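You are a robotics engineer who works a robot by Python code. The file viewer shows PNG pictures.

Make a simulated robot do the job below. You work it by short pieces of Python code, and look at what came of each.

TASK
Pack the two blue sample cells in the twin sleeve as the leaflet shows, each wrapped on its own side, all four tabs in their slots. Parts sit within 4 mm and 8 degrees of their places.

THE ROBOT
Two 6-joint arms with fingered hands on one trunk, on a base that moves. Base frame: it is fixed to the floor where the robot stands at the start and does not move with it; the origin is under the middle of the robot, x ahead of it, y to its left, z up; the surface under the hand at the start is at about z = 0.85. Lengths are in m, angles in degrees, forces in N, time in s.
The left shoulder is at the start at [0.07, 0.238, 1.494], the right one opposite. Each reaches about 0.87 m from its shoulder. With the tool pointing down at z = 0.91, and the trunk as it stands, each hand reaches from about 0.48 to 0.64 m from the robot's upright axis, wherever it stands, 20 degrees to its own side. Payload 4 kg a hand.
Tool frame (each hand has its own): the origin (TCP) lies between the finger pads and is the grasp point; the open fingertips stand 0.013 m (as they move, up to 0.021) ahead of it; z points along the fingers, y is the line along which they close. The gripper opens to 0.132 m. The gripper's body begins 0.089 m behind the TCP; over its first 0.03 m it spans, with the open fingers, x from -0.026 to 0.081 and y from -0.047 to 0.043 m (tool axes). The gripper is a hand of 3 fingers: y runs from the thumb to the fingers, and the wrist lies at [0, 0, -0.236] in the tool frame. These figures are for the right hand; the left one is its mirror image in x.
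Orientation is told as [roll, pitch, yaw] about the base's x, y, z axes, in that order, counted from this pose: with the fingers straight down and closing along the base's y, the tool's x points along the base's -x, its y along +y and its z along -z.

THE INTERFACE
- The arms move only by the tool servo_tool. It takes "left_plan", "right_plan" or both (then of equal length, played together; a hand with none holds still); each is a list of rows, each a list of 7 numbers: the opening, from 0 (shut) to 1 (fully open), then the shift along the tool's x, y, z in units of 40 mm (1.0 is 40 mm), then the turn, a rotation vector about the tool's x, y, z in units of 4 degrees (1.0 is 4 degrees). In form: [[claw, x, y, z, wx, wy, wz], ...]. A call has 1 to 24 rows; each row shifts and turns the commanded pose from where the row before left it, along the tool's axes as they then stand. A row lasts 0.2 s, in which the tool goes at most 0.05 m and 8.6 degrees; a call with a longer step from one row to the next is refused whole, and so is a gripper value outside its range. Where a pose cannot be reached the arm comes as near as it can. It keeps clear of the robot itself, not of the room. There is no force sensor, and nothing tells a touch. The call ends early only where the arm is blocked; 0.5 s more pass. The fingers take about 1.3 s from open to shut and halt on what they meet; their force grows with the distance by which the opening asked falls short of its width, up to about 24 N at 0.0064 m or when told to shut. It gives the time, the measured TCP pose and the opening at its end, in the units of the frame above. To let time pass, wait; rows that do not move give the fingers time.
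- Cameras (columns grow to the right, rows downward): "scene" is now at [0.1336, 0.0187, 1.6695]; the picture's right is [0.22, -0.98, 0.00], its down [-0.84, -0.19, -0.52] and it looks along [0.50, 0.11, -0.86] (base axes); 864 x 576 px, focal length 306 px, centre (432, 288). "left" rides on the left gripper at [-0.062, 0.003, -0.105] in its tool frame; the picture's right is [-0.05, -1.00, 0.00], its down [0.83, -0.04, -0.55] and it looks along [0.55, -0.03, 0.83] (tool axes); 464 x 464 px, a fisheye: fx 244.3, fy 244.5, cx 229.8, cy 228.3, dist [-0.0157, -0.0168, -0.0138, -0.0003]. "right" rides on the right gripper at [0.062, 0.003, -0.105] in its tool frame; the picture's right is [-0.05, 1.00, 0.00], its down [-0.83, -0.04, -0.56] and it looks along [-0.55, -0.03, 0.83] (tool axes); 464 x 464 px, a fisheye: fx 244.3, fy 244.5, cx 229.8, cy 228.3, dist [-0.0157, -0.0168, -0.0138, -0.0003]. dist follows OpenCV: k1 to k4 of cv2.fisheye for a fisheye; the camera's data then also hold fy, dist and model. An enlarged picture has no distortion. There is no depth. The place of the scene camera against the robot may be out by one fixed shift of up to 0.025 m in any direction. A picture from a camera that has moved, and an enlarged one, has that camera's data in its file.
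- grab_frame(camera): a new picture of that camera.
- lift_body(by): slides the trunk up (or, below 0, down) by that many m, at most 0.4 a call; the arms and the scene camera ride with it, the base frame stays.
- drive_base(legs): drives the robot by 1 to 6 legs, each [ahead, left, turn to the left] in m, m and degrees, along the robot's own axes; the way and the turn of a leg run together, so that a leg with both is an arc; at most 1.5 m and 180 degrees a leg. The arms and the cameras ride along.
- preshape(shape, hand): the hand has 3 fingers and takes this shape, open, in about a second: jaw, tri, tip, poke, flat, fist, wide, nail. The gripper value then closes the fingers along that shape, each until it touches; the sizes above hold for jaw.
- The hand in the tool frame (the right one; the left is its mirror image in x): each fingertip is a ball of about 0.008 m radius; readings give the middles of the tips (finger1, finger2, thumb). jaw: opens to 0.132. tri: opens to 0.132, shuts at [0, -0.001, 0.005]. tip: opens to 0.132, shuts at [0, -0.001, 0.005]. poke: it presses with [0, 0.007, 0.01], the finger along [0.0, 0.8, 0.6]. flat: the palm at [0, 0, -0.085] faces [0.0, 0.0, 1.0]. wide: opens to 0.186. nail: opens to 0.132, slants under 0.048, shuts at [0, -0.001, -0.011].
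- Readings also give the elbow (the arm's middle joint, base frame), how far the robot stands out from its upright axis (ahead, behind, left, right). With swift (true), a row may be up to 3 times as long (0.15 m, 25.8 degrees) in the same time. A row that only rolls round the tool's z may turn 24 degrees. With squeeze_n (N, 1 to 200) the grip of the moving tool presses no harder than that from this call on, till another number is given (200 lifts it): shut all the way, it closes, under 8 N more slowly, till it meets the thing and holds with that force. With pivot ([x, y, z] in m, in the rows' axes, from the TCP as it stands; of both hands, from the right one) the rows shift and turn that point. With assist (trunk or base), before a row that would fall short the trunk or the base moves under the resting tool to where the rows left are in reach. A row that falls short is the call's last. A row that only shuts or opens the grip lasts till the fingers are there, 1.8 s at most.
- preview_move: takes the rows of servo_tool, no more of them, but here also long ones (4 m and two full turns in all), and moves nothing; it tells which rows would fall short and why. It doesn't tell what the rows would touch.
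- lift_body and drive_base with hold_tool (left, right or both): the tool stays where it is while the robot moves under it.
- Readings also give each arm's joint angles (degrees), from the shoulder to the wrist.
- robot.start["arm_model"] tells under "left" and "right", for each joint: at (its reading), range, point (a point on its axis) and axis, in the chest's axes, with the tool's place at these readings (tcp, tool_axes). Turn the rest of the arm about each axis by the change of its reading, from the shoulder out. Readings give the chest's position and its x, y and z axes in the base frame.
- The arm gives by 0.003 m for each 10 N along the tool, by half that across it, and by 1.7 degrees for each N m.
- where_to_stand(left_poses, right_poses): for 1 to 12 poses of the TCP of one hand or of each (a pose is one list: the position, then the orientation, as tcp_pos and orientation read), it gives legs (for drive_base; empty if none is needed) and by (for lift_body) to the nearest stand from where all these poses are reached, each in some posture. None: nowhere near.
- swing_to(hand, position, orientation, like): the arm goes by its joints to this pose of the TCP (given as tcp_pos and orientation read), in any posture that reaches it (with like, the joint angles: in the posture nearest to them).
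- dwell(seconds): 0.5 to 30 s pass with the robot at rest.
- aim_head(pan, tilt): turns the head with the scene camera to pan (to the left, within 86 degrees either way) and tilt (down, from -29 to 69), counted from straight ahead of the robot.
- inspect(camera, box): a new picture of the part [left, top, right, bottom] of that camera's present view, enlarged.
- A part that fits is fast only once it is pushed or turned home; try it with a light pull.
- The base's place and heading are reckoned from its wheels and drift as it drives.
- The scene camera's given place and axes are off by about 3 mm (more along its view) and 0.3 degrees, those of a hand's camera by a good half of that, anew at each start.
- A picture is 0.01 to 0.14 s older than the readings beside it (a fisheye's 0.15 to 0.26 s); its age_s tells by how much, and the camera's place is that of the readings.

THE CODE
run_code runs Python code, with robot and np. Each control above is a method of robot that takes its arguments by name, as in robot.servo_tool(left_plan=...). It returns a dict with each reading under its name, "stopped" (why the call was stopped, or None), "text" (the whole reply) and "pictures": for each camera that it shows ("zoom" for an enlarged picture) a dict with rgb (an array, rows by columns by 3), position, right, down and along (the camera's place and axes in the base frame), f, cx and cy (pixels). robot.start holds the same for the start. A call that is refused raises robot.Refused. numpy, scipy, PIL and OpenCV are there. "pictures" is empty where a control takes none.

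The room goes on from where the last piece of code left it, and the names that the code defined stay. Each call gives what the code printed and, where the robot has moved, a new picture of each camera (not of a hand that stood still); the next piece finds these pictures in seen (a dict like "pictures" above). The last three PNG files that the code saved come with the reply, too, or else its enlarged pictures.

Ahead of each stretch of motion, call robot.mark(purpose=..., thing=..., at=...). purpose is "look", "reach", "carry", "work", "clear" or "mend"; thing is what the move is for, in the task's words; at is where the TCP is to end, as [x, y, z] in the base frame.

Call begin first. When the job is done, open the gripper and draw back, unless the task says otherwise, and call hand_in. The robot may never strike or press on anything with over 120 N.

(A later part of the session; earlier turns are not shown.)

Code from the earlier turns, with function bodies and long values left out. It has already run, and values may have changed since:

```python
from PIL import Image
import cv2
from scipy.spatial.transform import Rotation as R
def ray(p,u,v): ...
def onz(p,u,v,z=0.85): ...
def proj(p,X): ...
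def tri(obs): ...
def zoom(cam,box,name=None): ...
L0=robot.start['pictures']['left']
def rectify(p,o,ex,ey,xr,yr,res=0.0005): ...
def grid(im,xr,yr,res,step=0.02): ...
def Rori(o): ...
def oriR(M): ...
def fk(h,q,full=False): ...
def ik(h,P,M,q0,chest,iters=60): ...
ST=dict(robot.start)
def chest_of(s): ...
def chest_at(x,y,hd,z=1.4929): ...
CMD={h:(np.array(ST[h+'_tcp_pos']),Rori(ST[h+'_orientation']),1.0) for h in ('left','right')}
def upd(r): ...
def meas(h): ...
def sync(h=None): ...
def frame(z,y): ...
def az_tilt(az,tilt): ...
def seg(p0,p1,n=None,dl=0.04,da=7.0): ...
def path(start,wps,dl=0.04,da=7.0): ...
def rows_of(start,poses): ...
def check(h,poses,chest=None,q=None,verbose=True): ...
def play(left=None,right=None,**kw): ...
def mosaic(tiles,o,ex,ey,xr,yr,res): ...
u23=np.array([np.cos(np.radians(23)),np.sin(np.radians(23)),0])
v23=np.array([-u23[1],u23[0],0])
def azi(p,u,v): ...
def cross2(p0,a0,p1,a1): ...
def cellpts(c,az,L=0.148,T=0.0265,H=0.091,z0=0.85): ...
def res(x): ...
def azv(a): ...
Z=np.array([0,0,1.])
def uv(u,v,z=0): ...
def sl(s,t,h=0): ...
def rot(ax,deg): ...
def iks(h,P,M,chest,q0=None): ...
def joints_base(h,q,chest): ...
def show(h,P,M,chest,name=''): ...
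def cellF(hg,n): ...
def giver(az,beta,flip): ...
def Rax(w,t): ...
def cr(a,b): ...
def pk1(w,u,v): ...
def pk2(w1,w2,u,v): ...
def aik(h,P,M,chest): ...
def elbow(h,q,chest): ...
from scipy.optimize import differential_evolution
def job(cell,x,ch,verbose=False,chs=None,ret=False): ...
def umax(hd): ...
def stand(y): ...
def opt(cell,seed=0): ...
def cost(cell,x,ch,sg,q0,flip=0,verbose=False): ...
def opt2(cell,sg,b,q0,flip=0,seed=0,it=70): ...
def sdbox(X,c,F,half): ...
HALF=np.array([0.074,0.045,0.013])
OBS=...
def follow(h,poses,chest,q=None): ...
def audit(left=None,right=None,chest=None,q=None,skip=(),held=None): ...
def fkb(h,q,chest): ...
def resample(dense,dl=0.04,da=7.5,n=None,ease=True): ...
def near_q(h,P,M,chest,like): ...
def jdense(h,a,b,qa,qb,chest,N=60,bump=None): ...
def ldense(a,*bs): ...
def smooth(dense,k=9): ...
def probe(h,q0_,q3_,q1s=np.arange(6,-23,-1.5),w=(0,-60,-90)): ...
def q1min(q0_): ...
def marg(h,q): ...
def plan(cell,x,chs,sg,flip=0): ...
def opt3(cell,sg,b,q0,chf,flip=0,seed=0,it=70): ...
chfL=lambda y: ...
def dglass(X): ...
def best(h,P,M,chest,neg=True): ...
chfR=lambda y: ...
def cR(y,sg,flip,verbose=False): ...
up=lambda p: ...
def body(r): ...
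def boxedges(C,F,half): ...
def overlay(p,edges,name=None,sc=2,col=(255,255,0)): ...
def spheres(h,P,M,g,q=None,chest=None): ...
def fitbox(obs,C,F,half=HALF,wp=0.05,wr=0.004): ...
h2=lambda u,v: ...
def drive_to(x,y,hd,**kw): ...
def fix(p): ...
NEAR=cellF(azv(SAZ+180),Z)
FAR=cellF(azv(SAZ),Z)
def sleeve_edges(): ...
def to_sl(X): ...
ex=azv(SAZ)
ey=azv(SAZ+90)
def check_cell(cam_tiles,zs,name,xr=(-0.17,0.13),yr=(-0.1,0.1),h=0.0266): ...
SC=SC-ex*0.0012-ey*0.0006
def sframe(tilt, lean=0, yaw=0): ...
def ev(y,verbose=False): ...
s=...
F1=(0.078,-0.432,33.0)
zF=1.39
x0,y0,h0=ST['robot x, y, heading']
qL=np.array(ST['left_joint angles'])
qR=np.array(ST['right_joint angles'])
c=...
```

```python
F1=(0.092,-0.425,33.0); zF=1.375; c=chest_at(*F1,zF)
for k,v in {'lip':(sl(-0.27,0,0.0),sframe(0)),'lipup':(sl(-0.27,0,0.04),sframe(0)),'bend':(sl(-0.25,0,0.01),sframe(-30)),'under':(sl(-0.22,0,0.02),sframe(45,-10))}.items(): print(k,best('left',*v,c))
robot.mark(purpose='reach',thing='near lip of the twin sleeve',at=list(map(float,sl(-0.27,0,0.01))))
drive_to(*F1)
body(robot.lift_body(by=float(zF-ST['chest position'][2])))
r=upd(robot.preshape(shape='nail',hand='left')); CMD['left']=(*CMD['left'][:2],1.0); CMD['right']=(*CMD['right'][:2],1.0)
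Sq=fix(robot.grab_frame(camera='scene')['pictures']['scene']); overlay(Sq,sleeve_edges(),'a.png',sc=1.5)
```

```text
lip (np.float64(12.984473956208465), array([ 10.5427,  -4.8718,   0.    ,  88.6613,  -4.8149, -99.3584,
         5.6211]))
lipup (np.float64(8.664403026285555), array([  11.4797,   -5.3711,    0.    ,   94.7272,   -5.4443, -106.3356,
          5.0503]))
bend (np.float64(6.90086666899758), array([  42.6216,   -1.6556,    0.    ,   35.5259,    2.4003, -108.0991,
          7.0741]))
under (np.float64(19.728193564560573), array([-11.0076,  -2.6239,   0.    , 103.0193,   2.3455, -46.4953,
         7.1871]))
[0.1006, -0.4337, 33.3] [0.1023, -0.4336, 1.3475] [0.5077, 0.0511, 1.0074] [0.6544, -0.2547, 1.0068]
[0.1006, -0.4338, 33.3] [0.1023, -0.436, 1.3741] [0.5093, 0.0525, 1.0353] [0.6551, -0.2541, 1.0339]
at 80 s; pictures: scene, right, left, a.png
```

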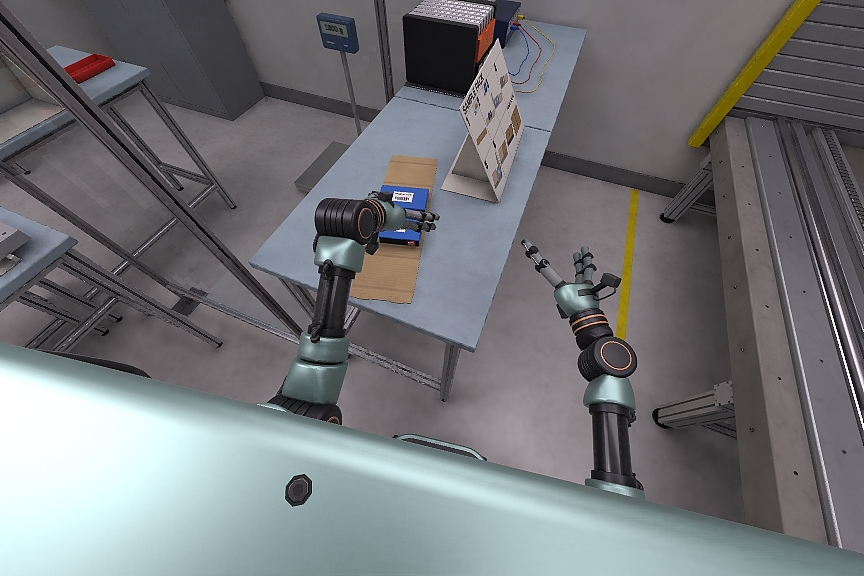

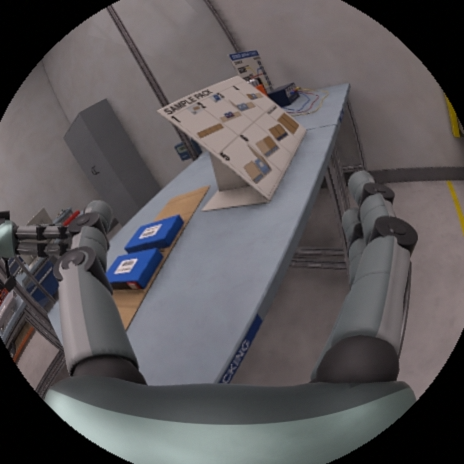

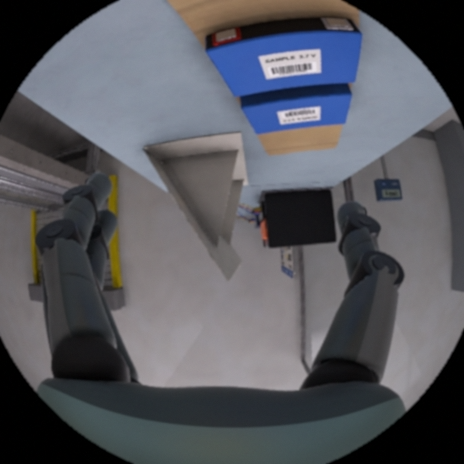

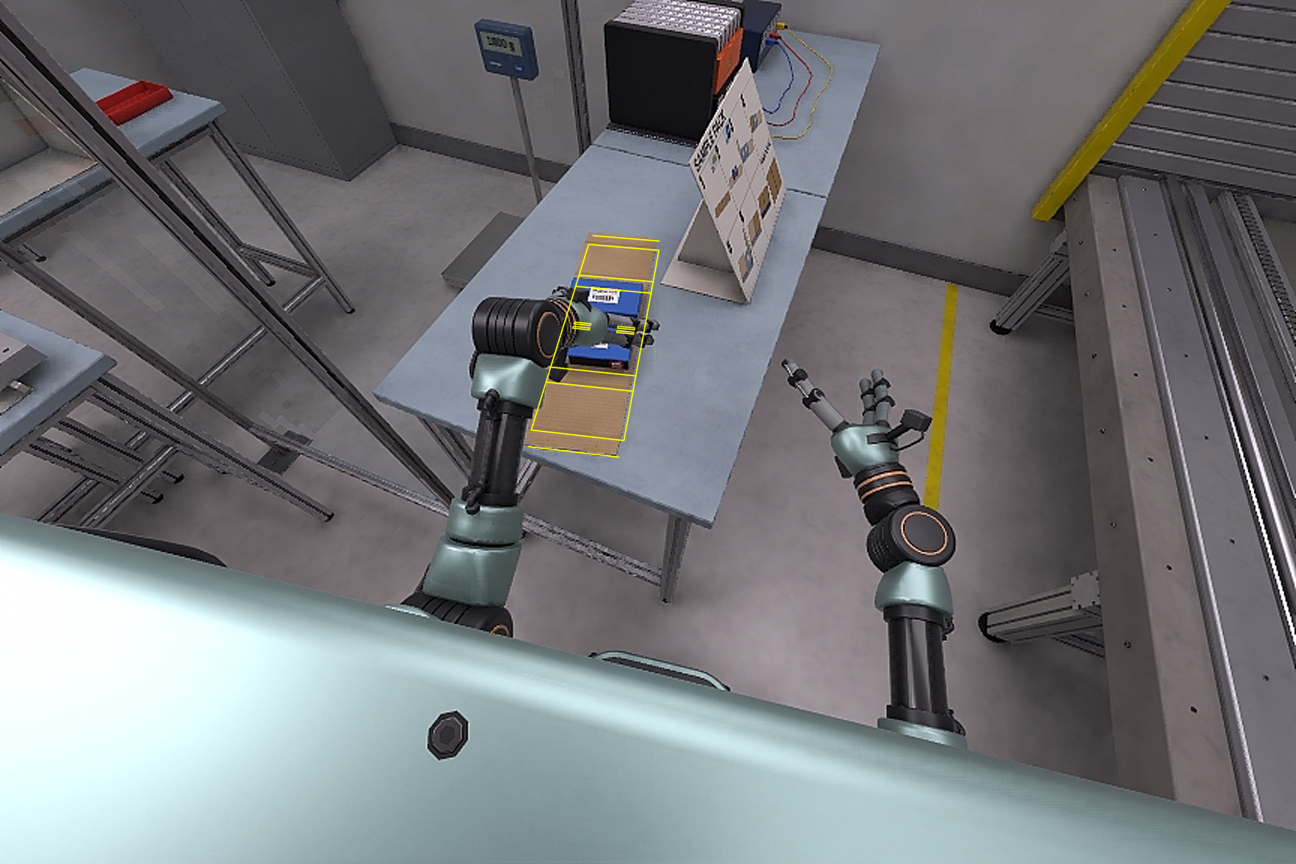

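```python
ch=chest_of(ST)
tgt=(sl(-0.274,0.003,0.028),sframe(0),0.345)
qb=best('left',tgt[0],tgt[1],ch); print(qb)
d=jdense('left',CMD['left'],tgt,ST['left_joint angles'],qb[1],ch); ps=resample(d,dl=0.035); audit(ps,None)
robot.mark(purpose='reach',thing='near lip of the twin sleeve',at=list(map(float,tgt[0])))
r=play(left=ps); print(ST['left_fingertips'])
def big(cam,name,sc=2):
    p=robot.grab_frame(camera=cam)['pictures'][cam]; Image.fromarray(cv2.resize(p['rgb'],None,fx=sc,fy=sc,interpolation=cv2.INTER_CUBIC)).save(name); return p
def zoom_at(cam,X,half,name=None,sc=1):
    p=robot.grab_frame(camera=cam)['pictures'][cam]; p=fix(p) if cam=='scene' else p; c=proj(p,X)[0]; hx=half*(1.5 if cam=='scene' else 1); h_,w_=p['rgb'].shape[:2]
    c=np.clip(c,[hx,half],[w_-hx,h_-half]); z=zoom(cam,[c[0]-hx,c[1]-half,c[0]+hx,c[1]+half]); z=fix(z) if cam=='scene' else z
    if name: Image.fromarray(cv2.resize(z['rgb'],None,fx=sc,fy=sc,interpolation=cv2.INTER_CUBIC)).save(name)
    return z
zl=zoom_at('left',sl(-0.274,0,0.015),110,'a.png',2); zs=zoom_at('scene',sl(-0.25,0,0.02),48,'b.png')
TL_=[zoom('left',[x,y,x+130,y+130]) for x in (30,120,210,300) for y in (30,120,210)]
xr=(-0.32,-0.04); yr=(-0.1,0.1)
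Image.fromarray(np.hstack([grid(mosaic(T,SC,ex,ey,xr,yr,0.0004),xr,yr,0.0004,0.02) for T in (TL_,[zs])])).save('c.png')
```

```text
(np.float64(10.311177039963553), array([  10.9872,   -2.7343,    0.    ,   93.6477,   -2.7307, -104.6888,
          4.9986]))
left 18 rows; unreachable 0 margin 10.3 maxstep 7.0 end q [  11.   -3.    0.   94.   -3. -105.    5.]
  clear {'table': 0.019, 'glass': 0.341, 'leaf': 0.264, 'leafback': 0.322, 'leafbase': 0.308, 'cellN': 0.075, 'cellF': 0.18}
  arm-arm 0.193 at row 0
left at [0.3727 0.0037 0.8801] err mm [ 0.1 -2.8 -0.9] deg [-0.   0.2  0. ] grip 0.0471 t 83.8
[[-0.0127, 0.0289, -0.0111], [0.0125, 0.0296, -0.0116], [-0.0005, -0.0329, -0.01]]
at 84 s; pictures: scene, left, a.png, b.png, c.png
```

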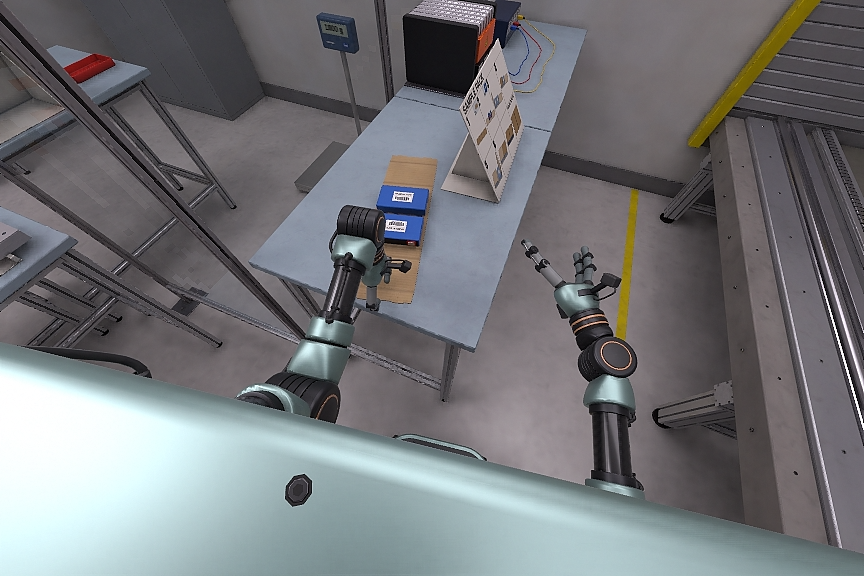

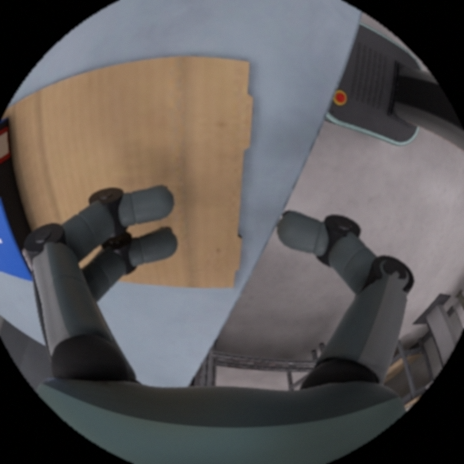

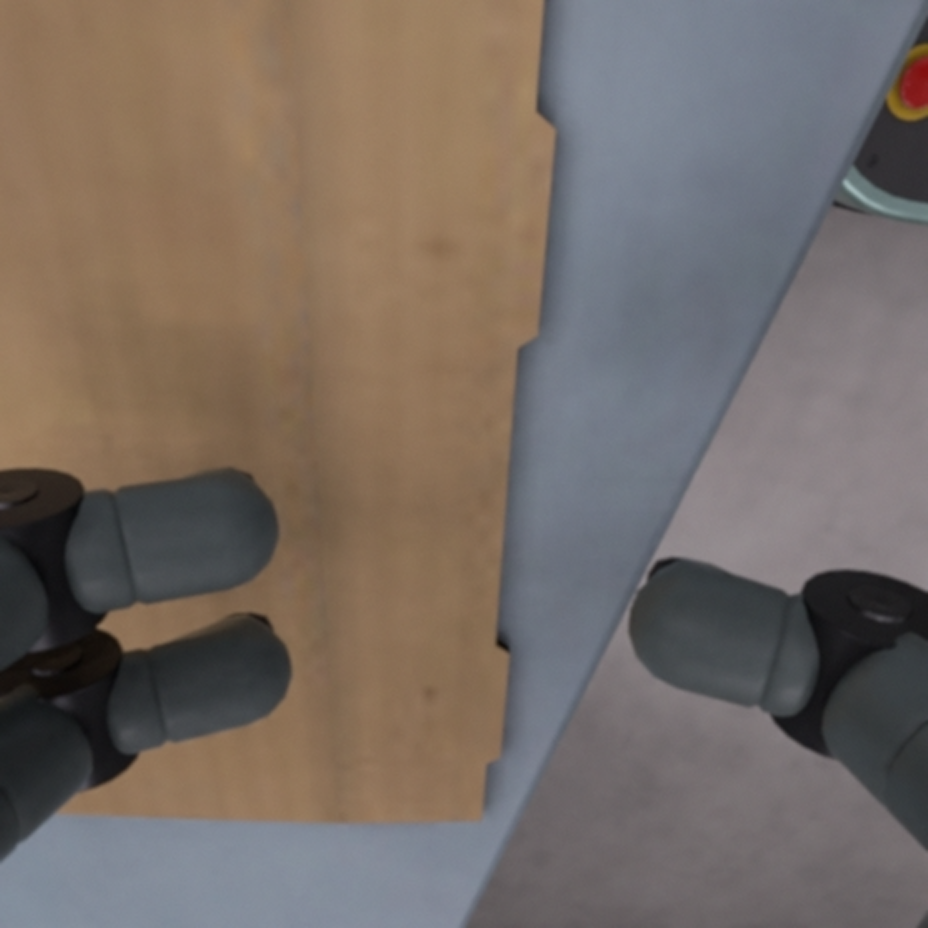

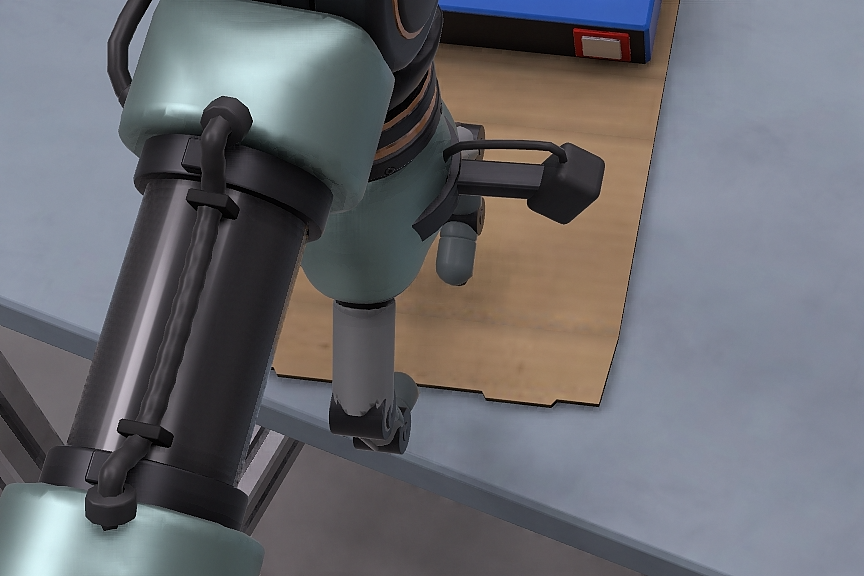

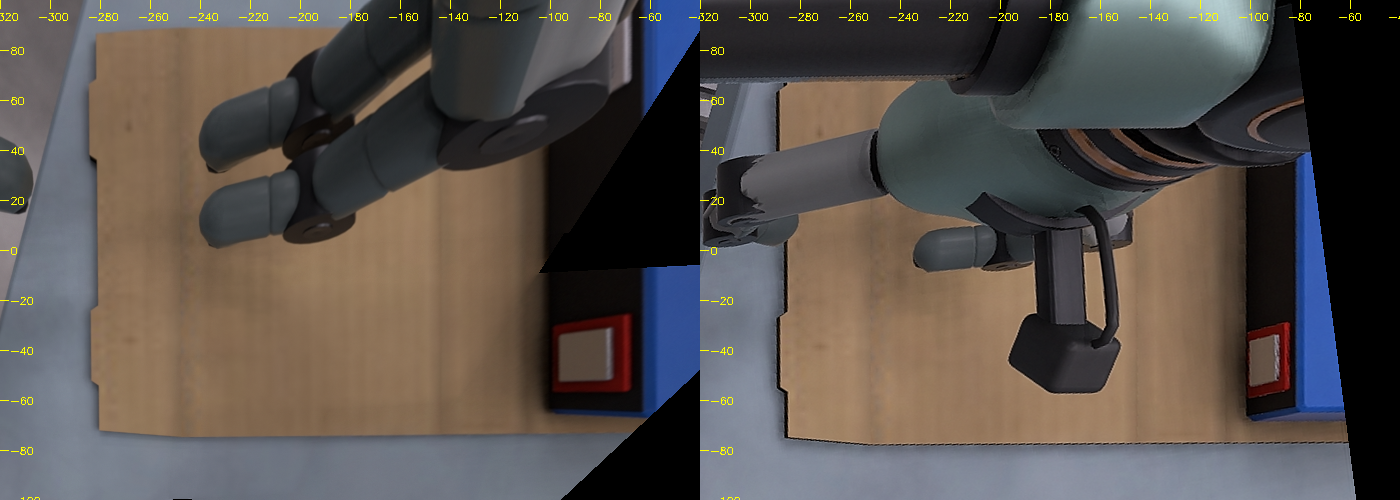

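```python
lipc=sl(-0.2807,0.0065); SAZ=39.0; ex=azv(SAZ); ey=azv(SAZ+90); SC=lipc+ex*0.2875
def setcells():
    global NEAR,FAR
    NEAR=cellF(azv(SAZ+180),Z); FAR=cellF(azv(SAZ),Z)
    OBS['cellN']=(sl(-0.0594,0,0.0133),NEAR,HALF); OBS['cellF']=(sl(0.0598,0,0.0133),FAR,HALF)
setcells()
P,M=meas('left')
def camtool(p,P,M): return M.T@(np.array(p['position'])-P), M.T@np.stack([p['right'],p['down'],p['along']],1)
Lq=robot.grab_frame(camera='left')['pictures']['left']
print(camtool(Lq,P,M)); print(camtool(L0,np.array(robot.start['left_tcp_pos']),Rori(robot.start['left_orientation'])))
zt=zoom('left',[270,195,330,255]); zf_=zoom('left',[125,175,195,245])
Image.fromarray(np.hstack([cv2.resize(z_['rgb'],None,fx=1.5,fy=1.5,interpolation=cv2.INTER_CUBIC) for z_ in (zf_,zt)])).save('a.png')
zs2=zoom_at('scene',sl(-0.275,0,0.03),20,'b.png')
im=[grid(rectify(z_,P+M[:,0]*x_,M[:,1],-M[:,2],xr_,(-0.012,0.035),0.0001),xr_,(-0.012,0.035),0.0001,0.005) for z_,x_,xr_ in ((zt,0,(-0.055,-0.015)),(zf_,-0.0125,(0.012,0.052)))]
Image.fromarray(np.hstack(im)).save('c.png')
```

```text
(array([-0.0588,  0.0045, -0.1047]), array([[-0.0512,  0.8299,  0.5556],
       [-0.9987, -0.0427, -0.0285],
       [ 0.0001, -0.5563,  0.8311]]))
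(array([-0.0623,  0.0034, -0.1064]), array([[-0.0487,  0.8296,  0.5562],
       [-0.9989, -0.0405, -0.0272],
       [-0.0001, -0.5569,  0.8307]]))
at 84 s; pictures: a.png, b.png, c.png
```

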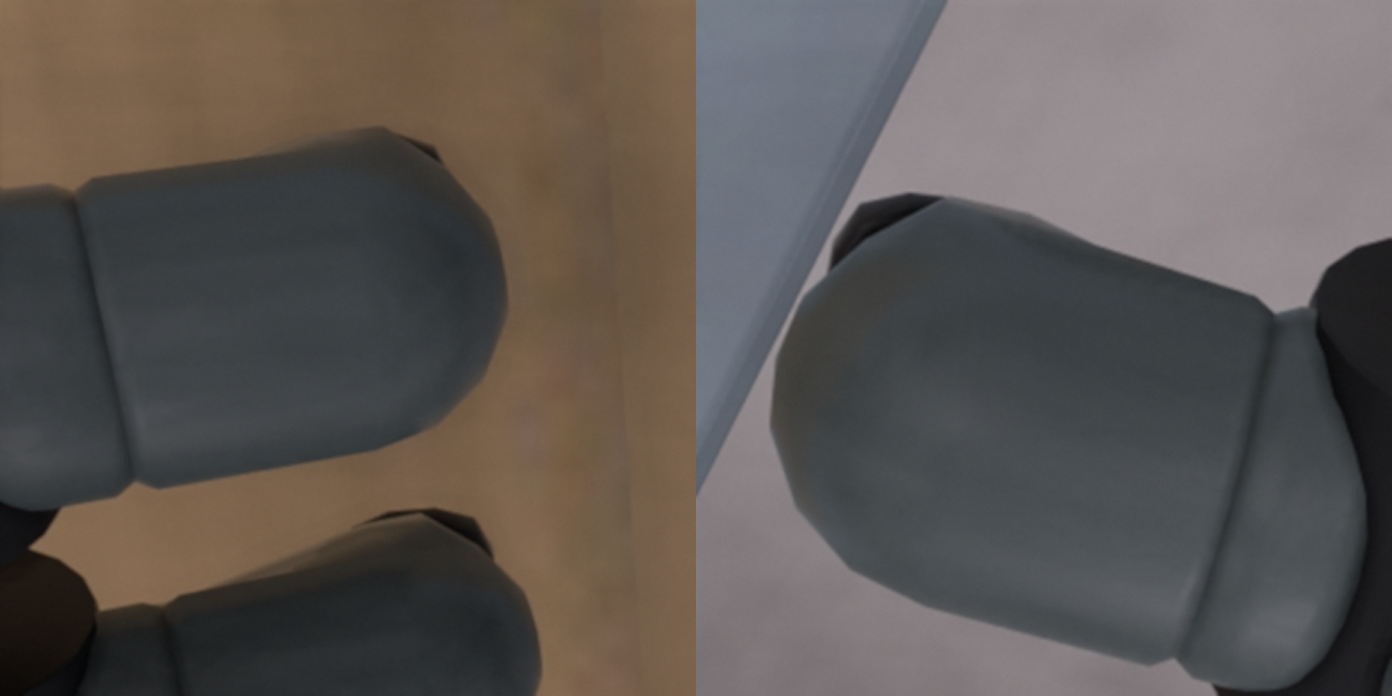

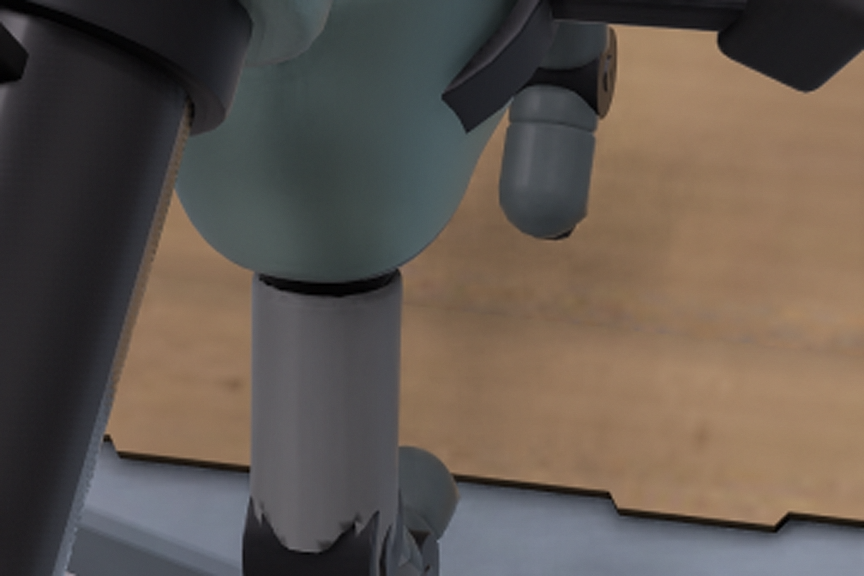

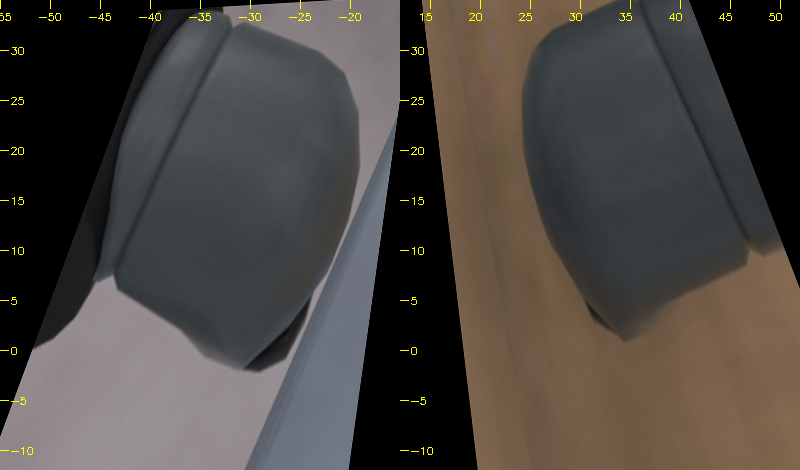

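```python
def orth(A): return R.from_matrix(A).as_matrix()
MOUNT={'left':(np.array([-0.062,0.003,-0.105]),orth(np.array([[-0.05,0.8297,0.5559],[-0.9988,-0.0416,-0.028],[0,-0.5566,0.8308]]))),
       'right':(np.array([0.062,0.003,-0.105]),orth(np.array([[-0.05,-0.8297,-0.5559],[0.9988,-0.0416,-0.028],[0,-0.5566,0.8308]])))}
class Cam:
    def __init__(s,h,pose=None):
        s.h=h; p=robot.grab_frame(camera=h)['pictures'][h]; P,M=(pose or CMD[h])[:2]
        s.Q=M@MOUNT[h][1]@orth(np.stack([p['right'],p['down'],p['along']],1)).T; s.pos=P+M@MOUNT[h][0]; s.p=s.fx(p)
    def fx(s,p):
        q=dict(p); q['position']=s.pos
        for k in('right','down','along'): q[k]=s.Q@np.array(p[k])
        return q
    def zoom(s,box): return s.fx(zoom(s.h,box))
    def at(s,X,half,name=None,sc=2):
        c=np.clip(proj(s.p,X)[0],half,464-half); z=s.zoom([c[0]-half,c[1]-half,c[0]+half,c[1]+half])
        if name: Image.fromarray(cv2.resize(z['rgb'],None,fx=sc,fy=sc,interpolation=cv2.INTER_CUBIC)).save(name)
        return z
    def tiles(s): return [s.zoom([x,y,x+130,y+130]) for x in (20,120,220,320) for y in (30,130,230)]
cL=Cam('left'); T=cL.tiles(); xr=(-0.32,-0.2); yr=(-0.1,0.1)
im0=grid(mosaic(T,SC,ex,ey,xr,yr,0.00025),xr,yr,0.00025,0.01)
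tgt=(sl(-0.2735,0,0.004),sframe(5),0.27)
r=play(left=resample(ldense(CMD['left'],tgt),dl=0.008)); print(ST['left_fingertips'],to_sl(meas('left')[0]))
cL=Cam('left'); T=cL.tiles()
Image.fromarray(np.hstack([im0,grid(mosaic(T,SC,ex,ey,xr,yr,0.00025),xr,yr,0.00025,0.01)])).save('a.png')
cL.at(sl(-0.273,0,0.0),80,'b.png'); zs=zoom_at('scene',sl(-0.275,0,0.0),24,'c.png')
```

```text
left at [0.3761 0.0113 0.8573] err mm [ 0.1 -2.6  0.3] deg [-0.3  0.2 -0.1] grip 0.0348 t 85.3
[[-0.0119, 0.0249, -0.0117], [0.0117, 0.0249, -0.0104], [0.0, -0.0259, -0.0119]] [-275.0952   -2.0895    4.3   ]
at 85 s; pictures: scene, left, a.png, b.png, c.png
```

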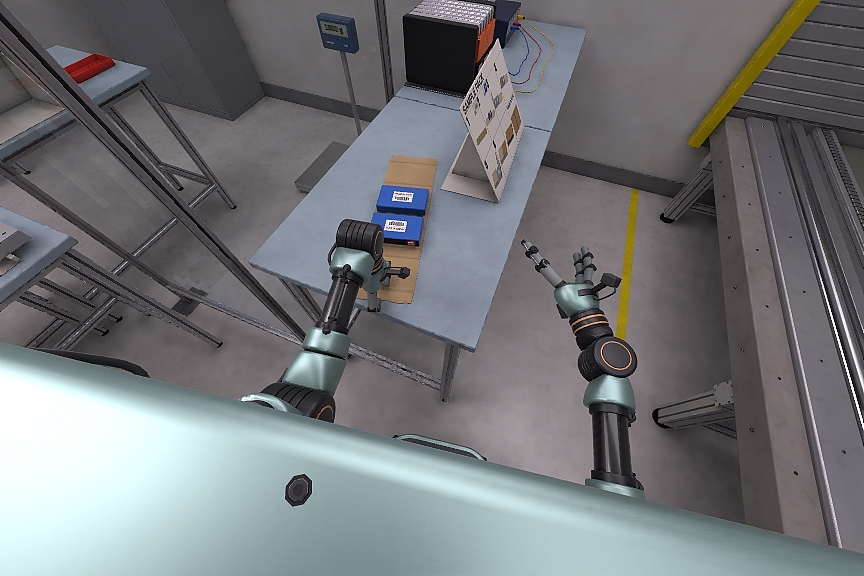

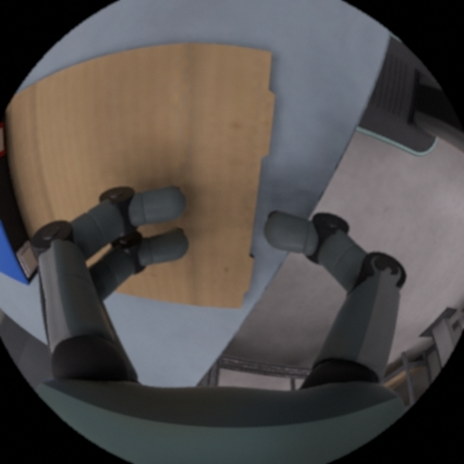

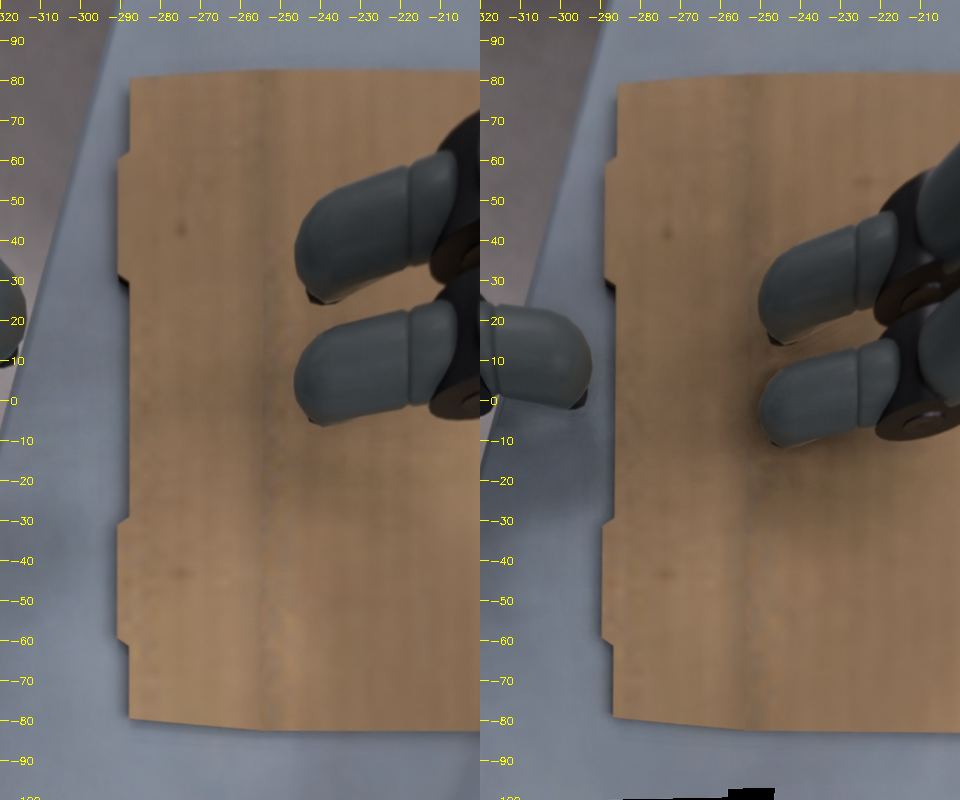

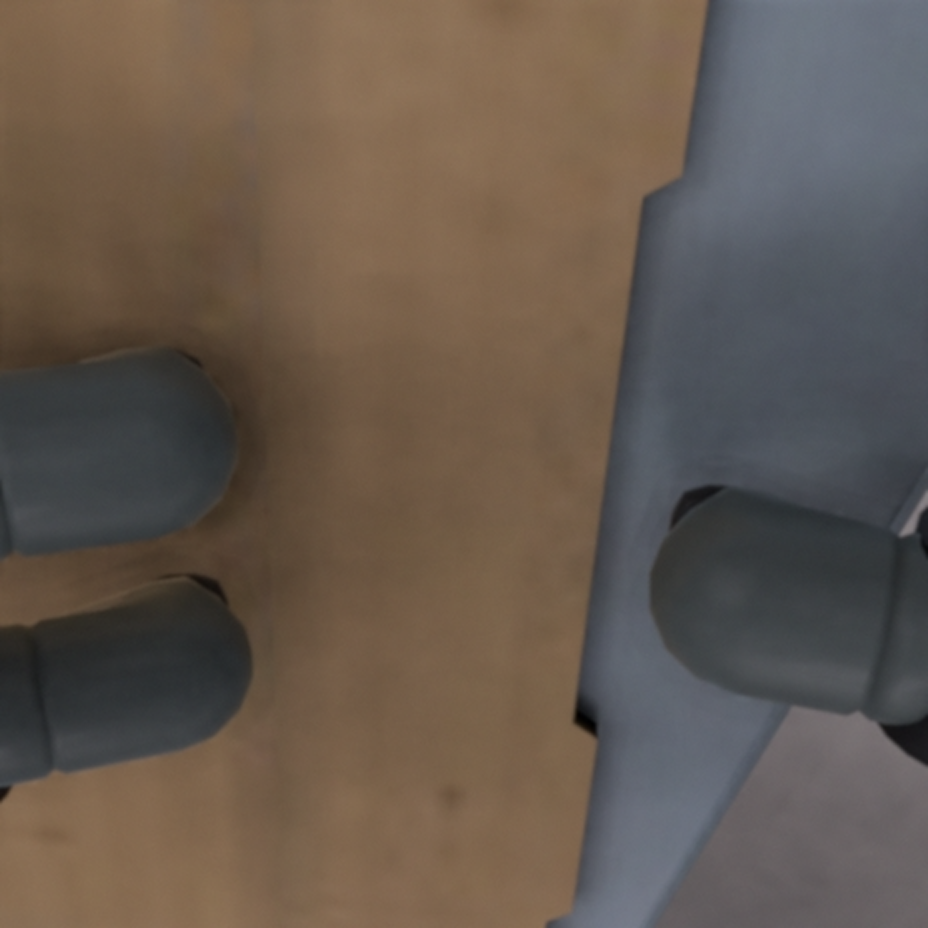

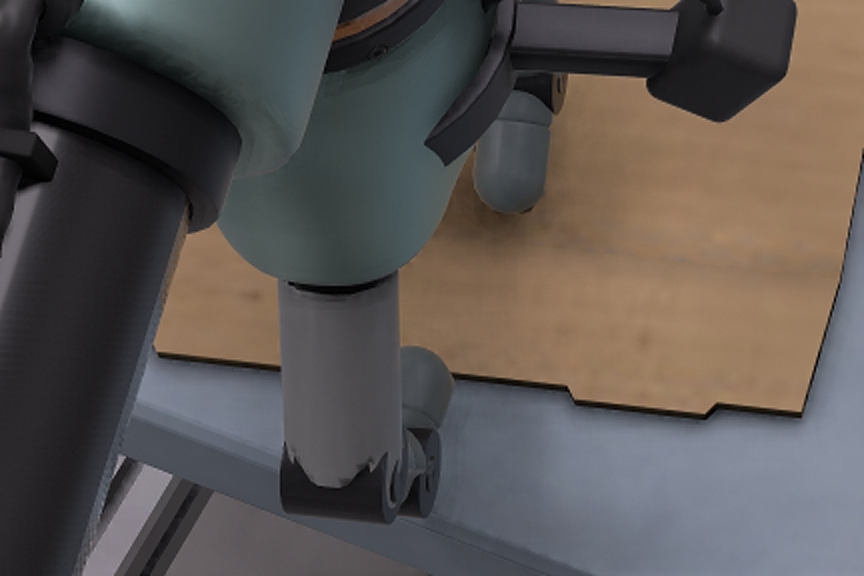

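```python
robot.mark(purpose='work',thing='near lip of the twin sleeve',at=list(map(float,sl(-0.269,0,-0.002))))
M6=sframe(6.5)
r=play(left=[(sl(-0.2735,0,0.0005),M6,0.27),(sl(-0.2735,0,-0.0022),M6,0.27)]); print(to_sl(meas('left')[0]),ST['left_fingertips'])
cL=Cam('left'); za_=cL.at(sl(-0.273,0,0.0),80)
r=play(left=[(sl(-0.2735+0.0015*k,0,-0.0022),M6,0.27-0.025*k) for k in (1,2,3)]); print(to_sl(meas('left')[0]),ST['left_fingertips'])
cL=Cam('left'); zb_=cL.at(sl(-0.27,0,0.0),80)
Image.fromarray(np.hstack([cv2.resize(z_['rgb'],None,fx=1.6,fy=1.6,interpolation=cv2.INTER_CUBIC) for z_ in (za_,zb_)])).save('a.png')
zs=zoom_at('scene',sl(-0.275,0,0.0),24,'c.png')
```

```text
left at [0.375  0.012  0.8512] err mm [-1.  -1.9  0.4] deg [ 0.1  0.2 -0.1] grip 0.0348 t 86.0
[-275.5096   -0.8532   -1.8   ] [[-0.0122, 0.0261, -0.0109], [0.0123, 0.026, -0.0114], [-0.0001, -0.0278, -0.0121]]
left at [0.3798 0.0155 0.8506] err mm [ 0.3 -1.3 -0.2] deg [ 0.1  0.2 -0.1] grip 0.0258 t 87.8
[-269.5766   -1.154    -2.4   ] [[-0.0122, 0.0209, -0.0116], [0.0125, 0.0212, -0.0106], [-0.0001, -0.0211, -0.0128]]
at 88 s; pictures: scene, left, a.png, c.png
```

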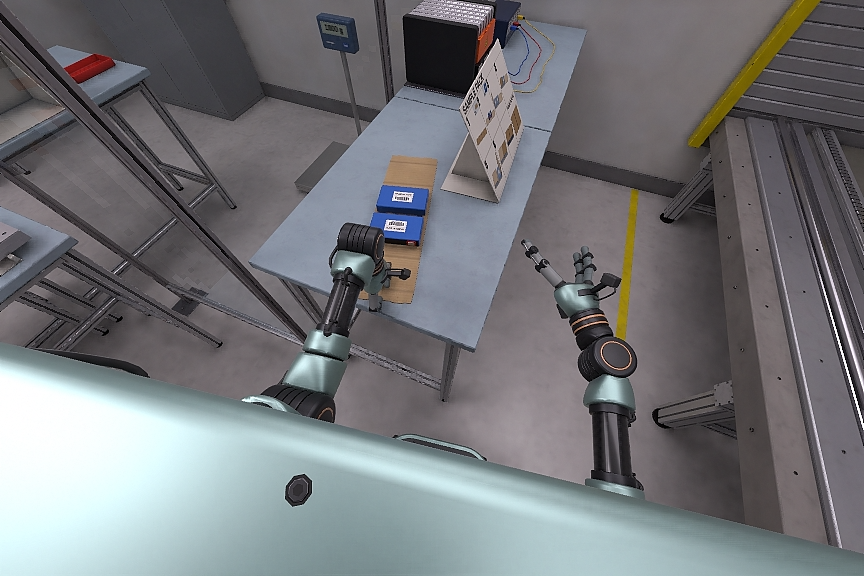

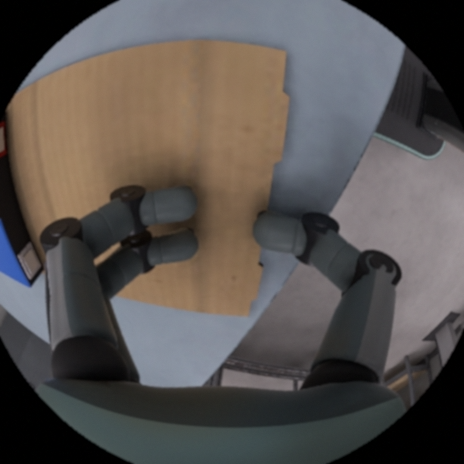

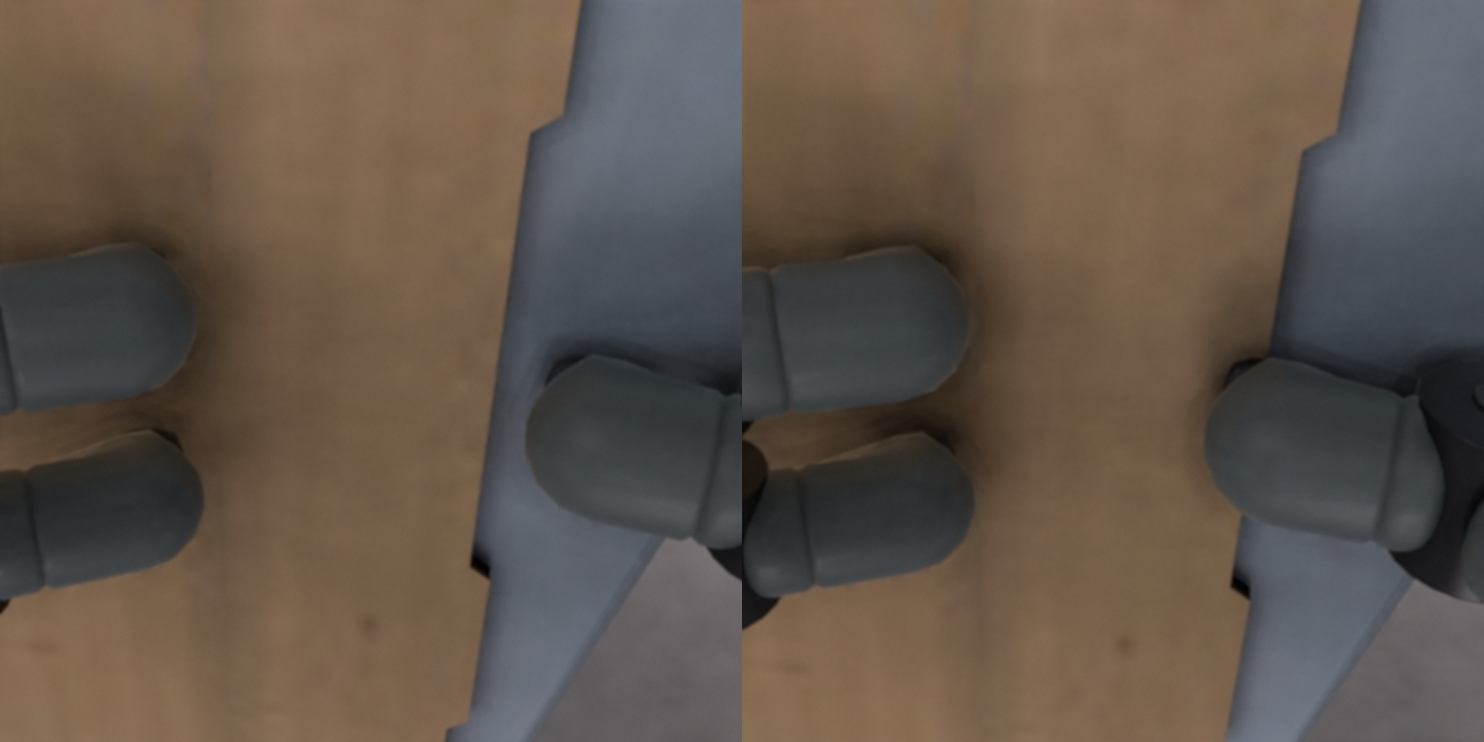

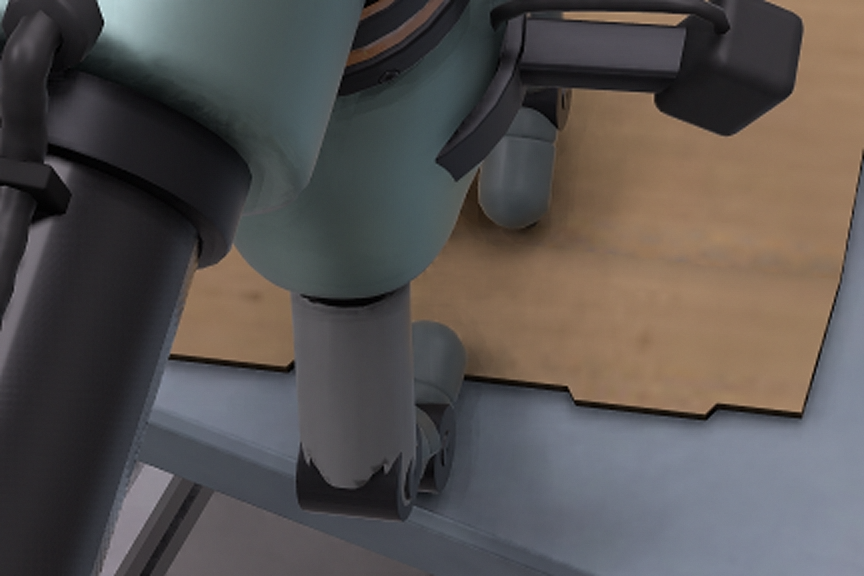

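```python
cL=Cam('left'); T3=cL.tiles(); xr=(-0.30,-0.22); yr=(-0.1,0.1)
ims=[grid(mosaic(T_,SC+Z*h_,ex,ey,xr,yr,0.00025),xr,yr,0.00025,0.01) for T_,h_ in ((T,0),(T3,0))]
Image.fromarray(np.hstack([im0[:,80:400]]+ims)).save('a.png')
# nail and ball centres by two views
zs=zoom_at('scene',sl(-0.268,0,0.0),16,'b.png')
zt=cL.zoom([150,170,300,320]); Image.fromarray(cv2.resize(zt['rgb'],None,fx=2,fy=2,interpolation=cv2.INTER_CUBIC)).save('c.png')
P,M,_=CMD['left']
for t_ in ST['left_fingertips']: print(proj(zt,P+M@np.array(t_))*2,to_sl(P+M@np.array(t_)))
```

```text
[[226.9297 203.6628]] [-249.5475  -12.2      11.6914]
[[241.9085 452.6279]] [-249.1362   12.5      10.7318]
[[754.8249 366.9817]] [-291.4134   -0.1       8.1291]
at 88 s; pictures: a.png, b.png, c.png
```

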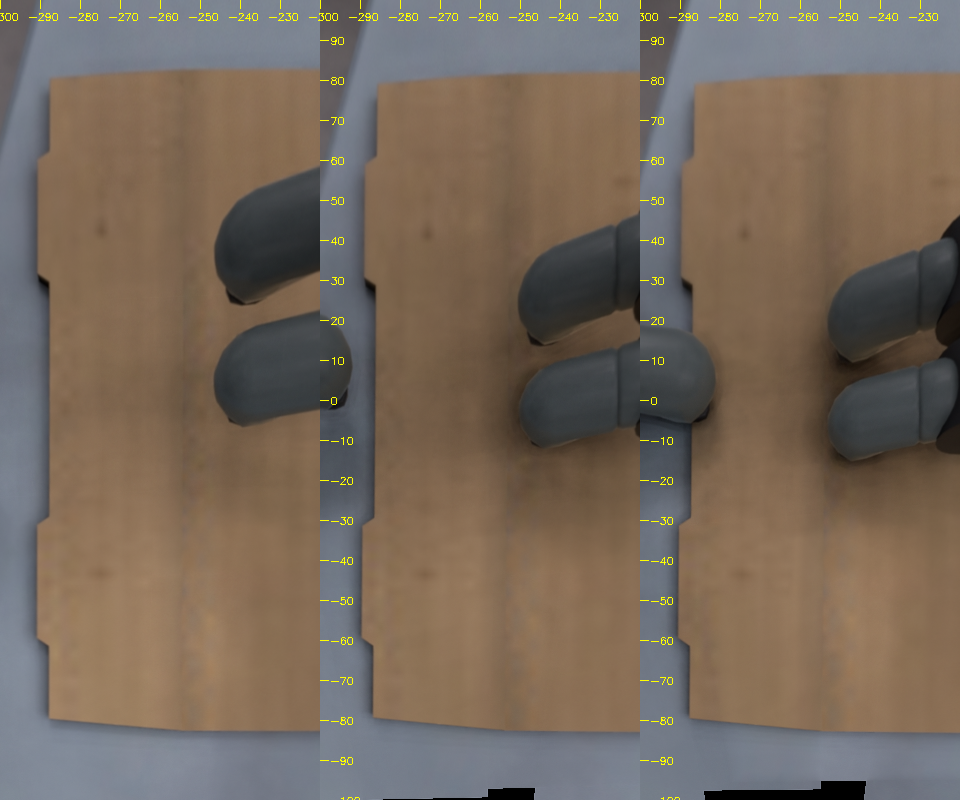

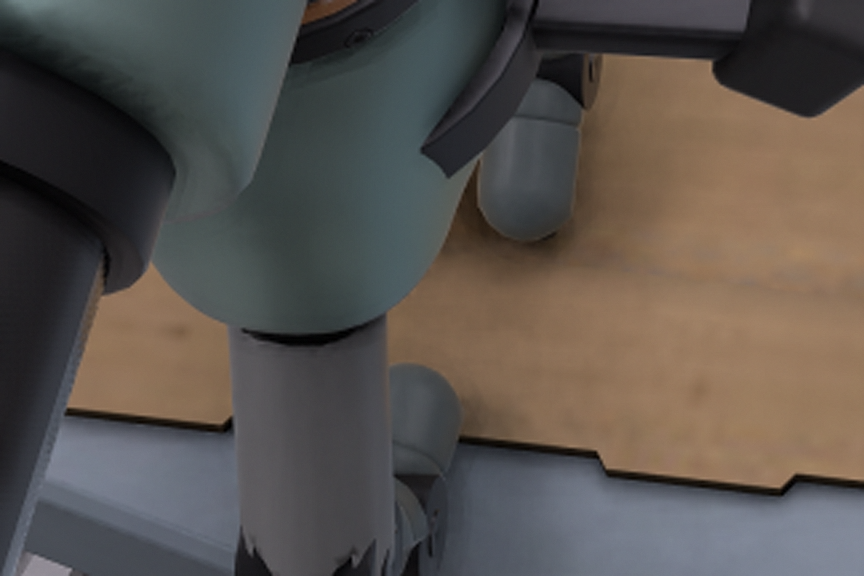

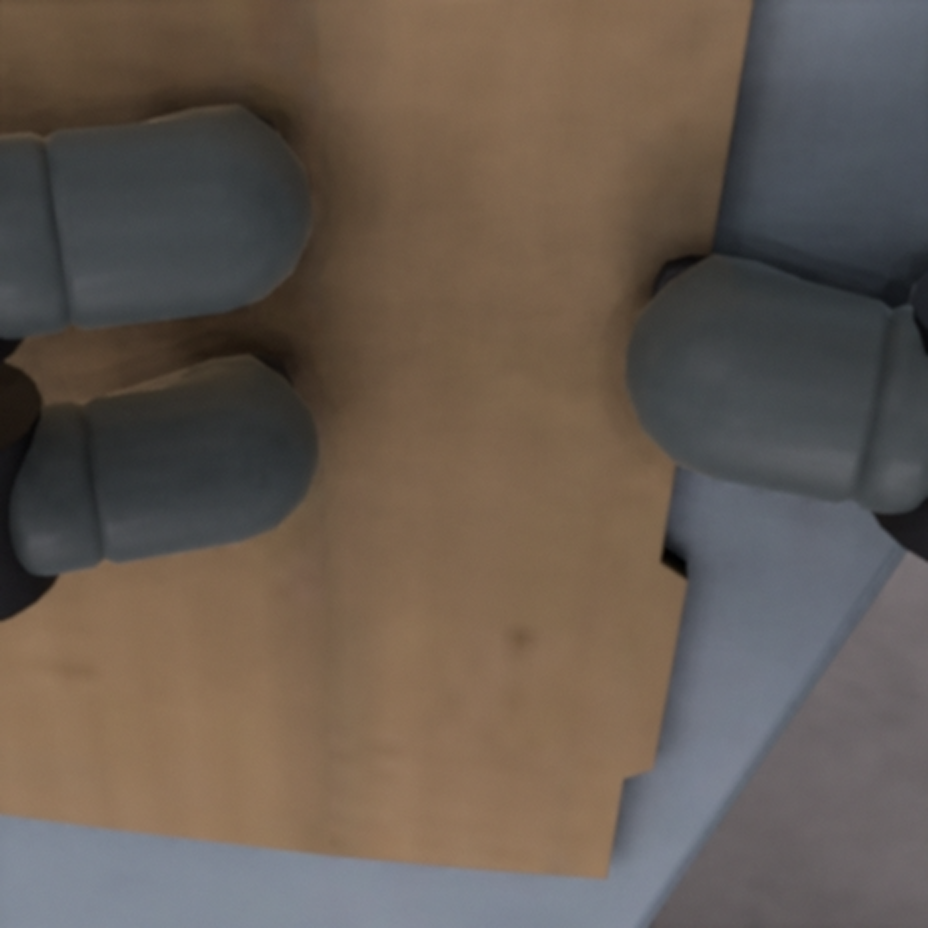

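```python
robot.mark(purpose='mend',thing='near lip of the twin sleeve',at=list(map(float,sl(-0.274,0,-0.007))))
M8=sframe(8)
r=play(left=[(sl(-0.2745,0,-0.0022),M8,0.27),(sl(-0.2745,0,-0.0022),M8,0.27),(sl(-0.2745,0,-0.005),M8,0.27),(sl(-0.2745,0,-0.0075),M8,0.27)]); print(to_sl(meas('left')[0]),ST['left_fingertips'])
cL=Cam('left'); T3=cL.tiles(); xr=(-0.31,-0.22); yr=(-0.1,0.1)
Image.fromarray(grid(mosaic(T3,SC,ex,ey,xr,yr,0.00025),xr,yr,0.00025,0.01)).save('a.png')
cL.at(sl(-0.273,0,0.0),80,'b.png'); zs=zoom_at('scene',sl(-0.275,0,0.0),24,'c.png')
```

```text
left at [0.3746 0.0099 0.8486] err mm [-0.6 -3.4  3.1] deg [-0.2  0.5 -0.2] grip 0.0369 t 89.1
[-277.142    -2.2335   -4.4   ] [[-0.0122, 0.0262, -0.0109], [0.0118, 0.0254, -0.011], [0.0003, -0.028, -0.0132]]
at 89 s; pictures: scene, left, a.png, b.png, c.png
```

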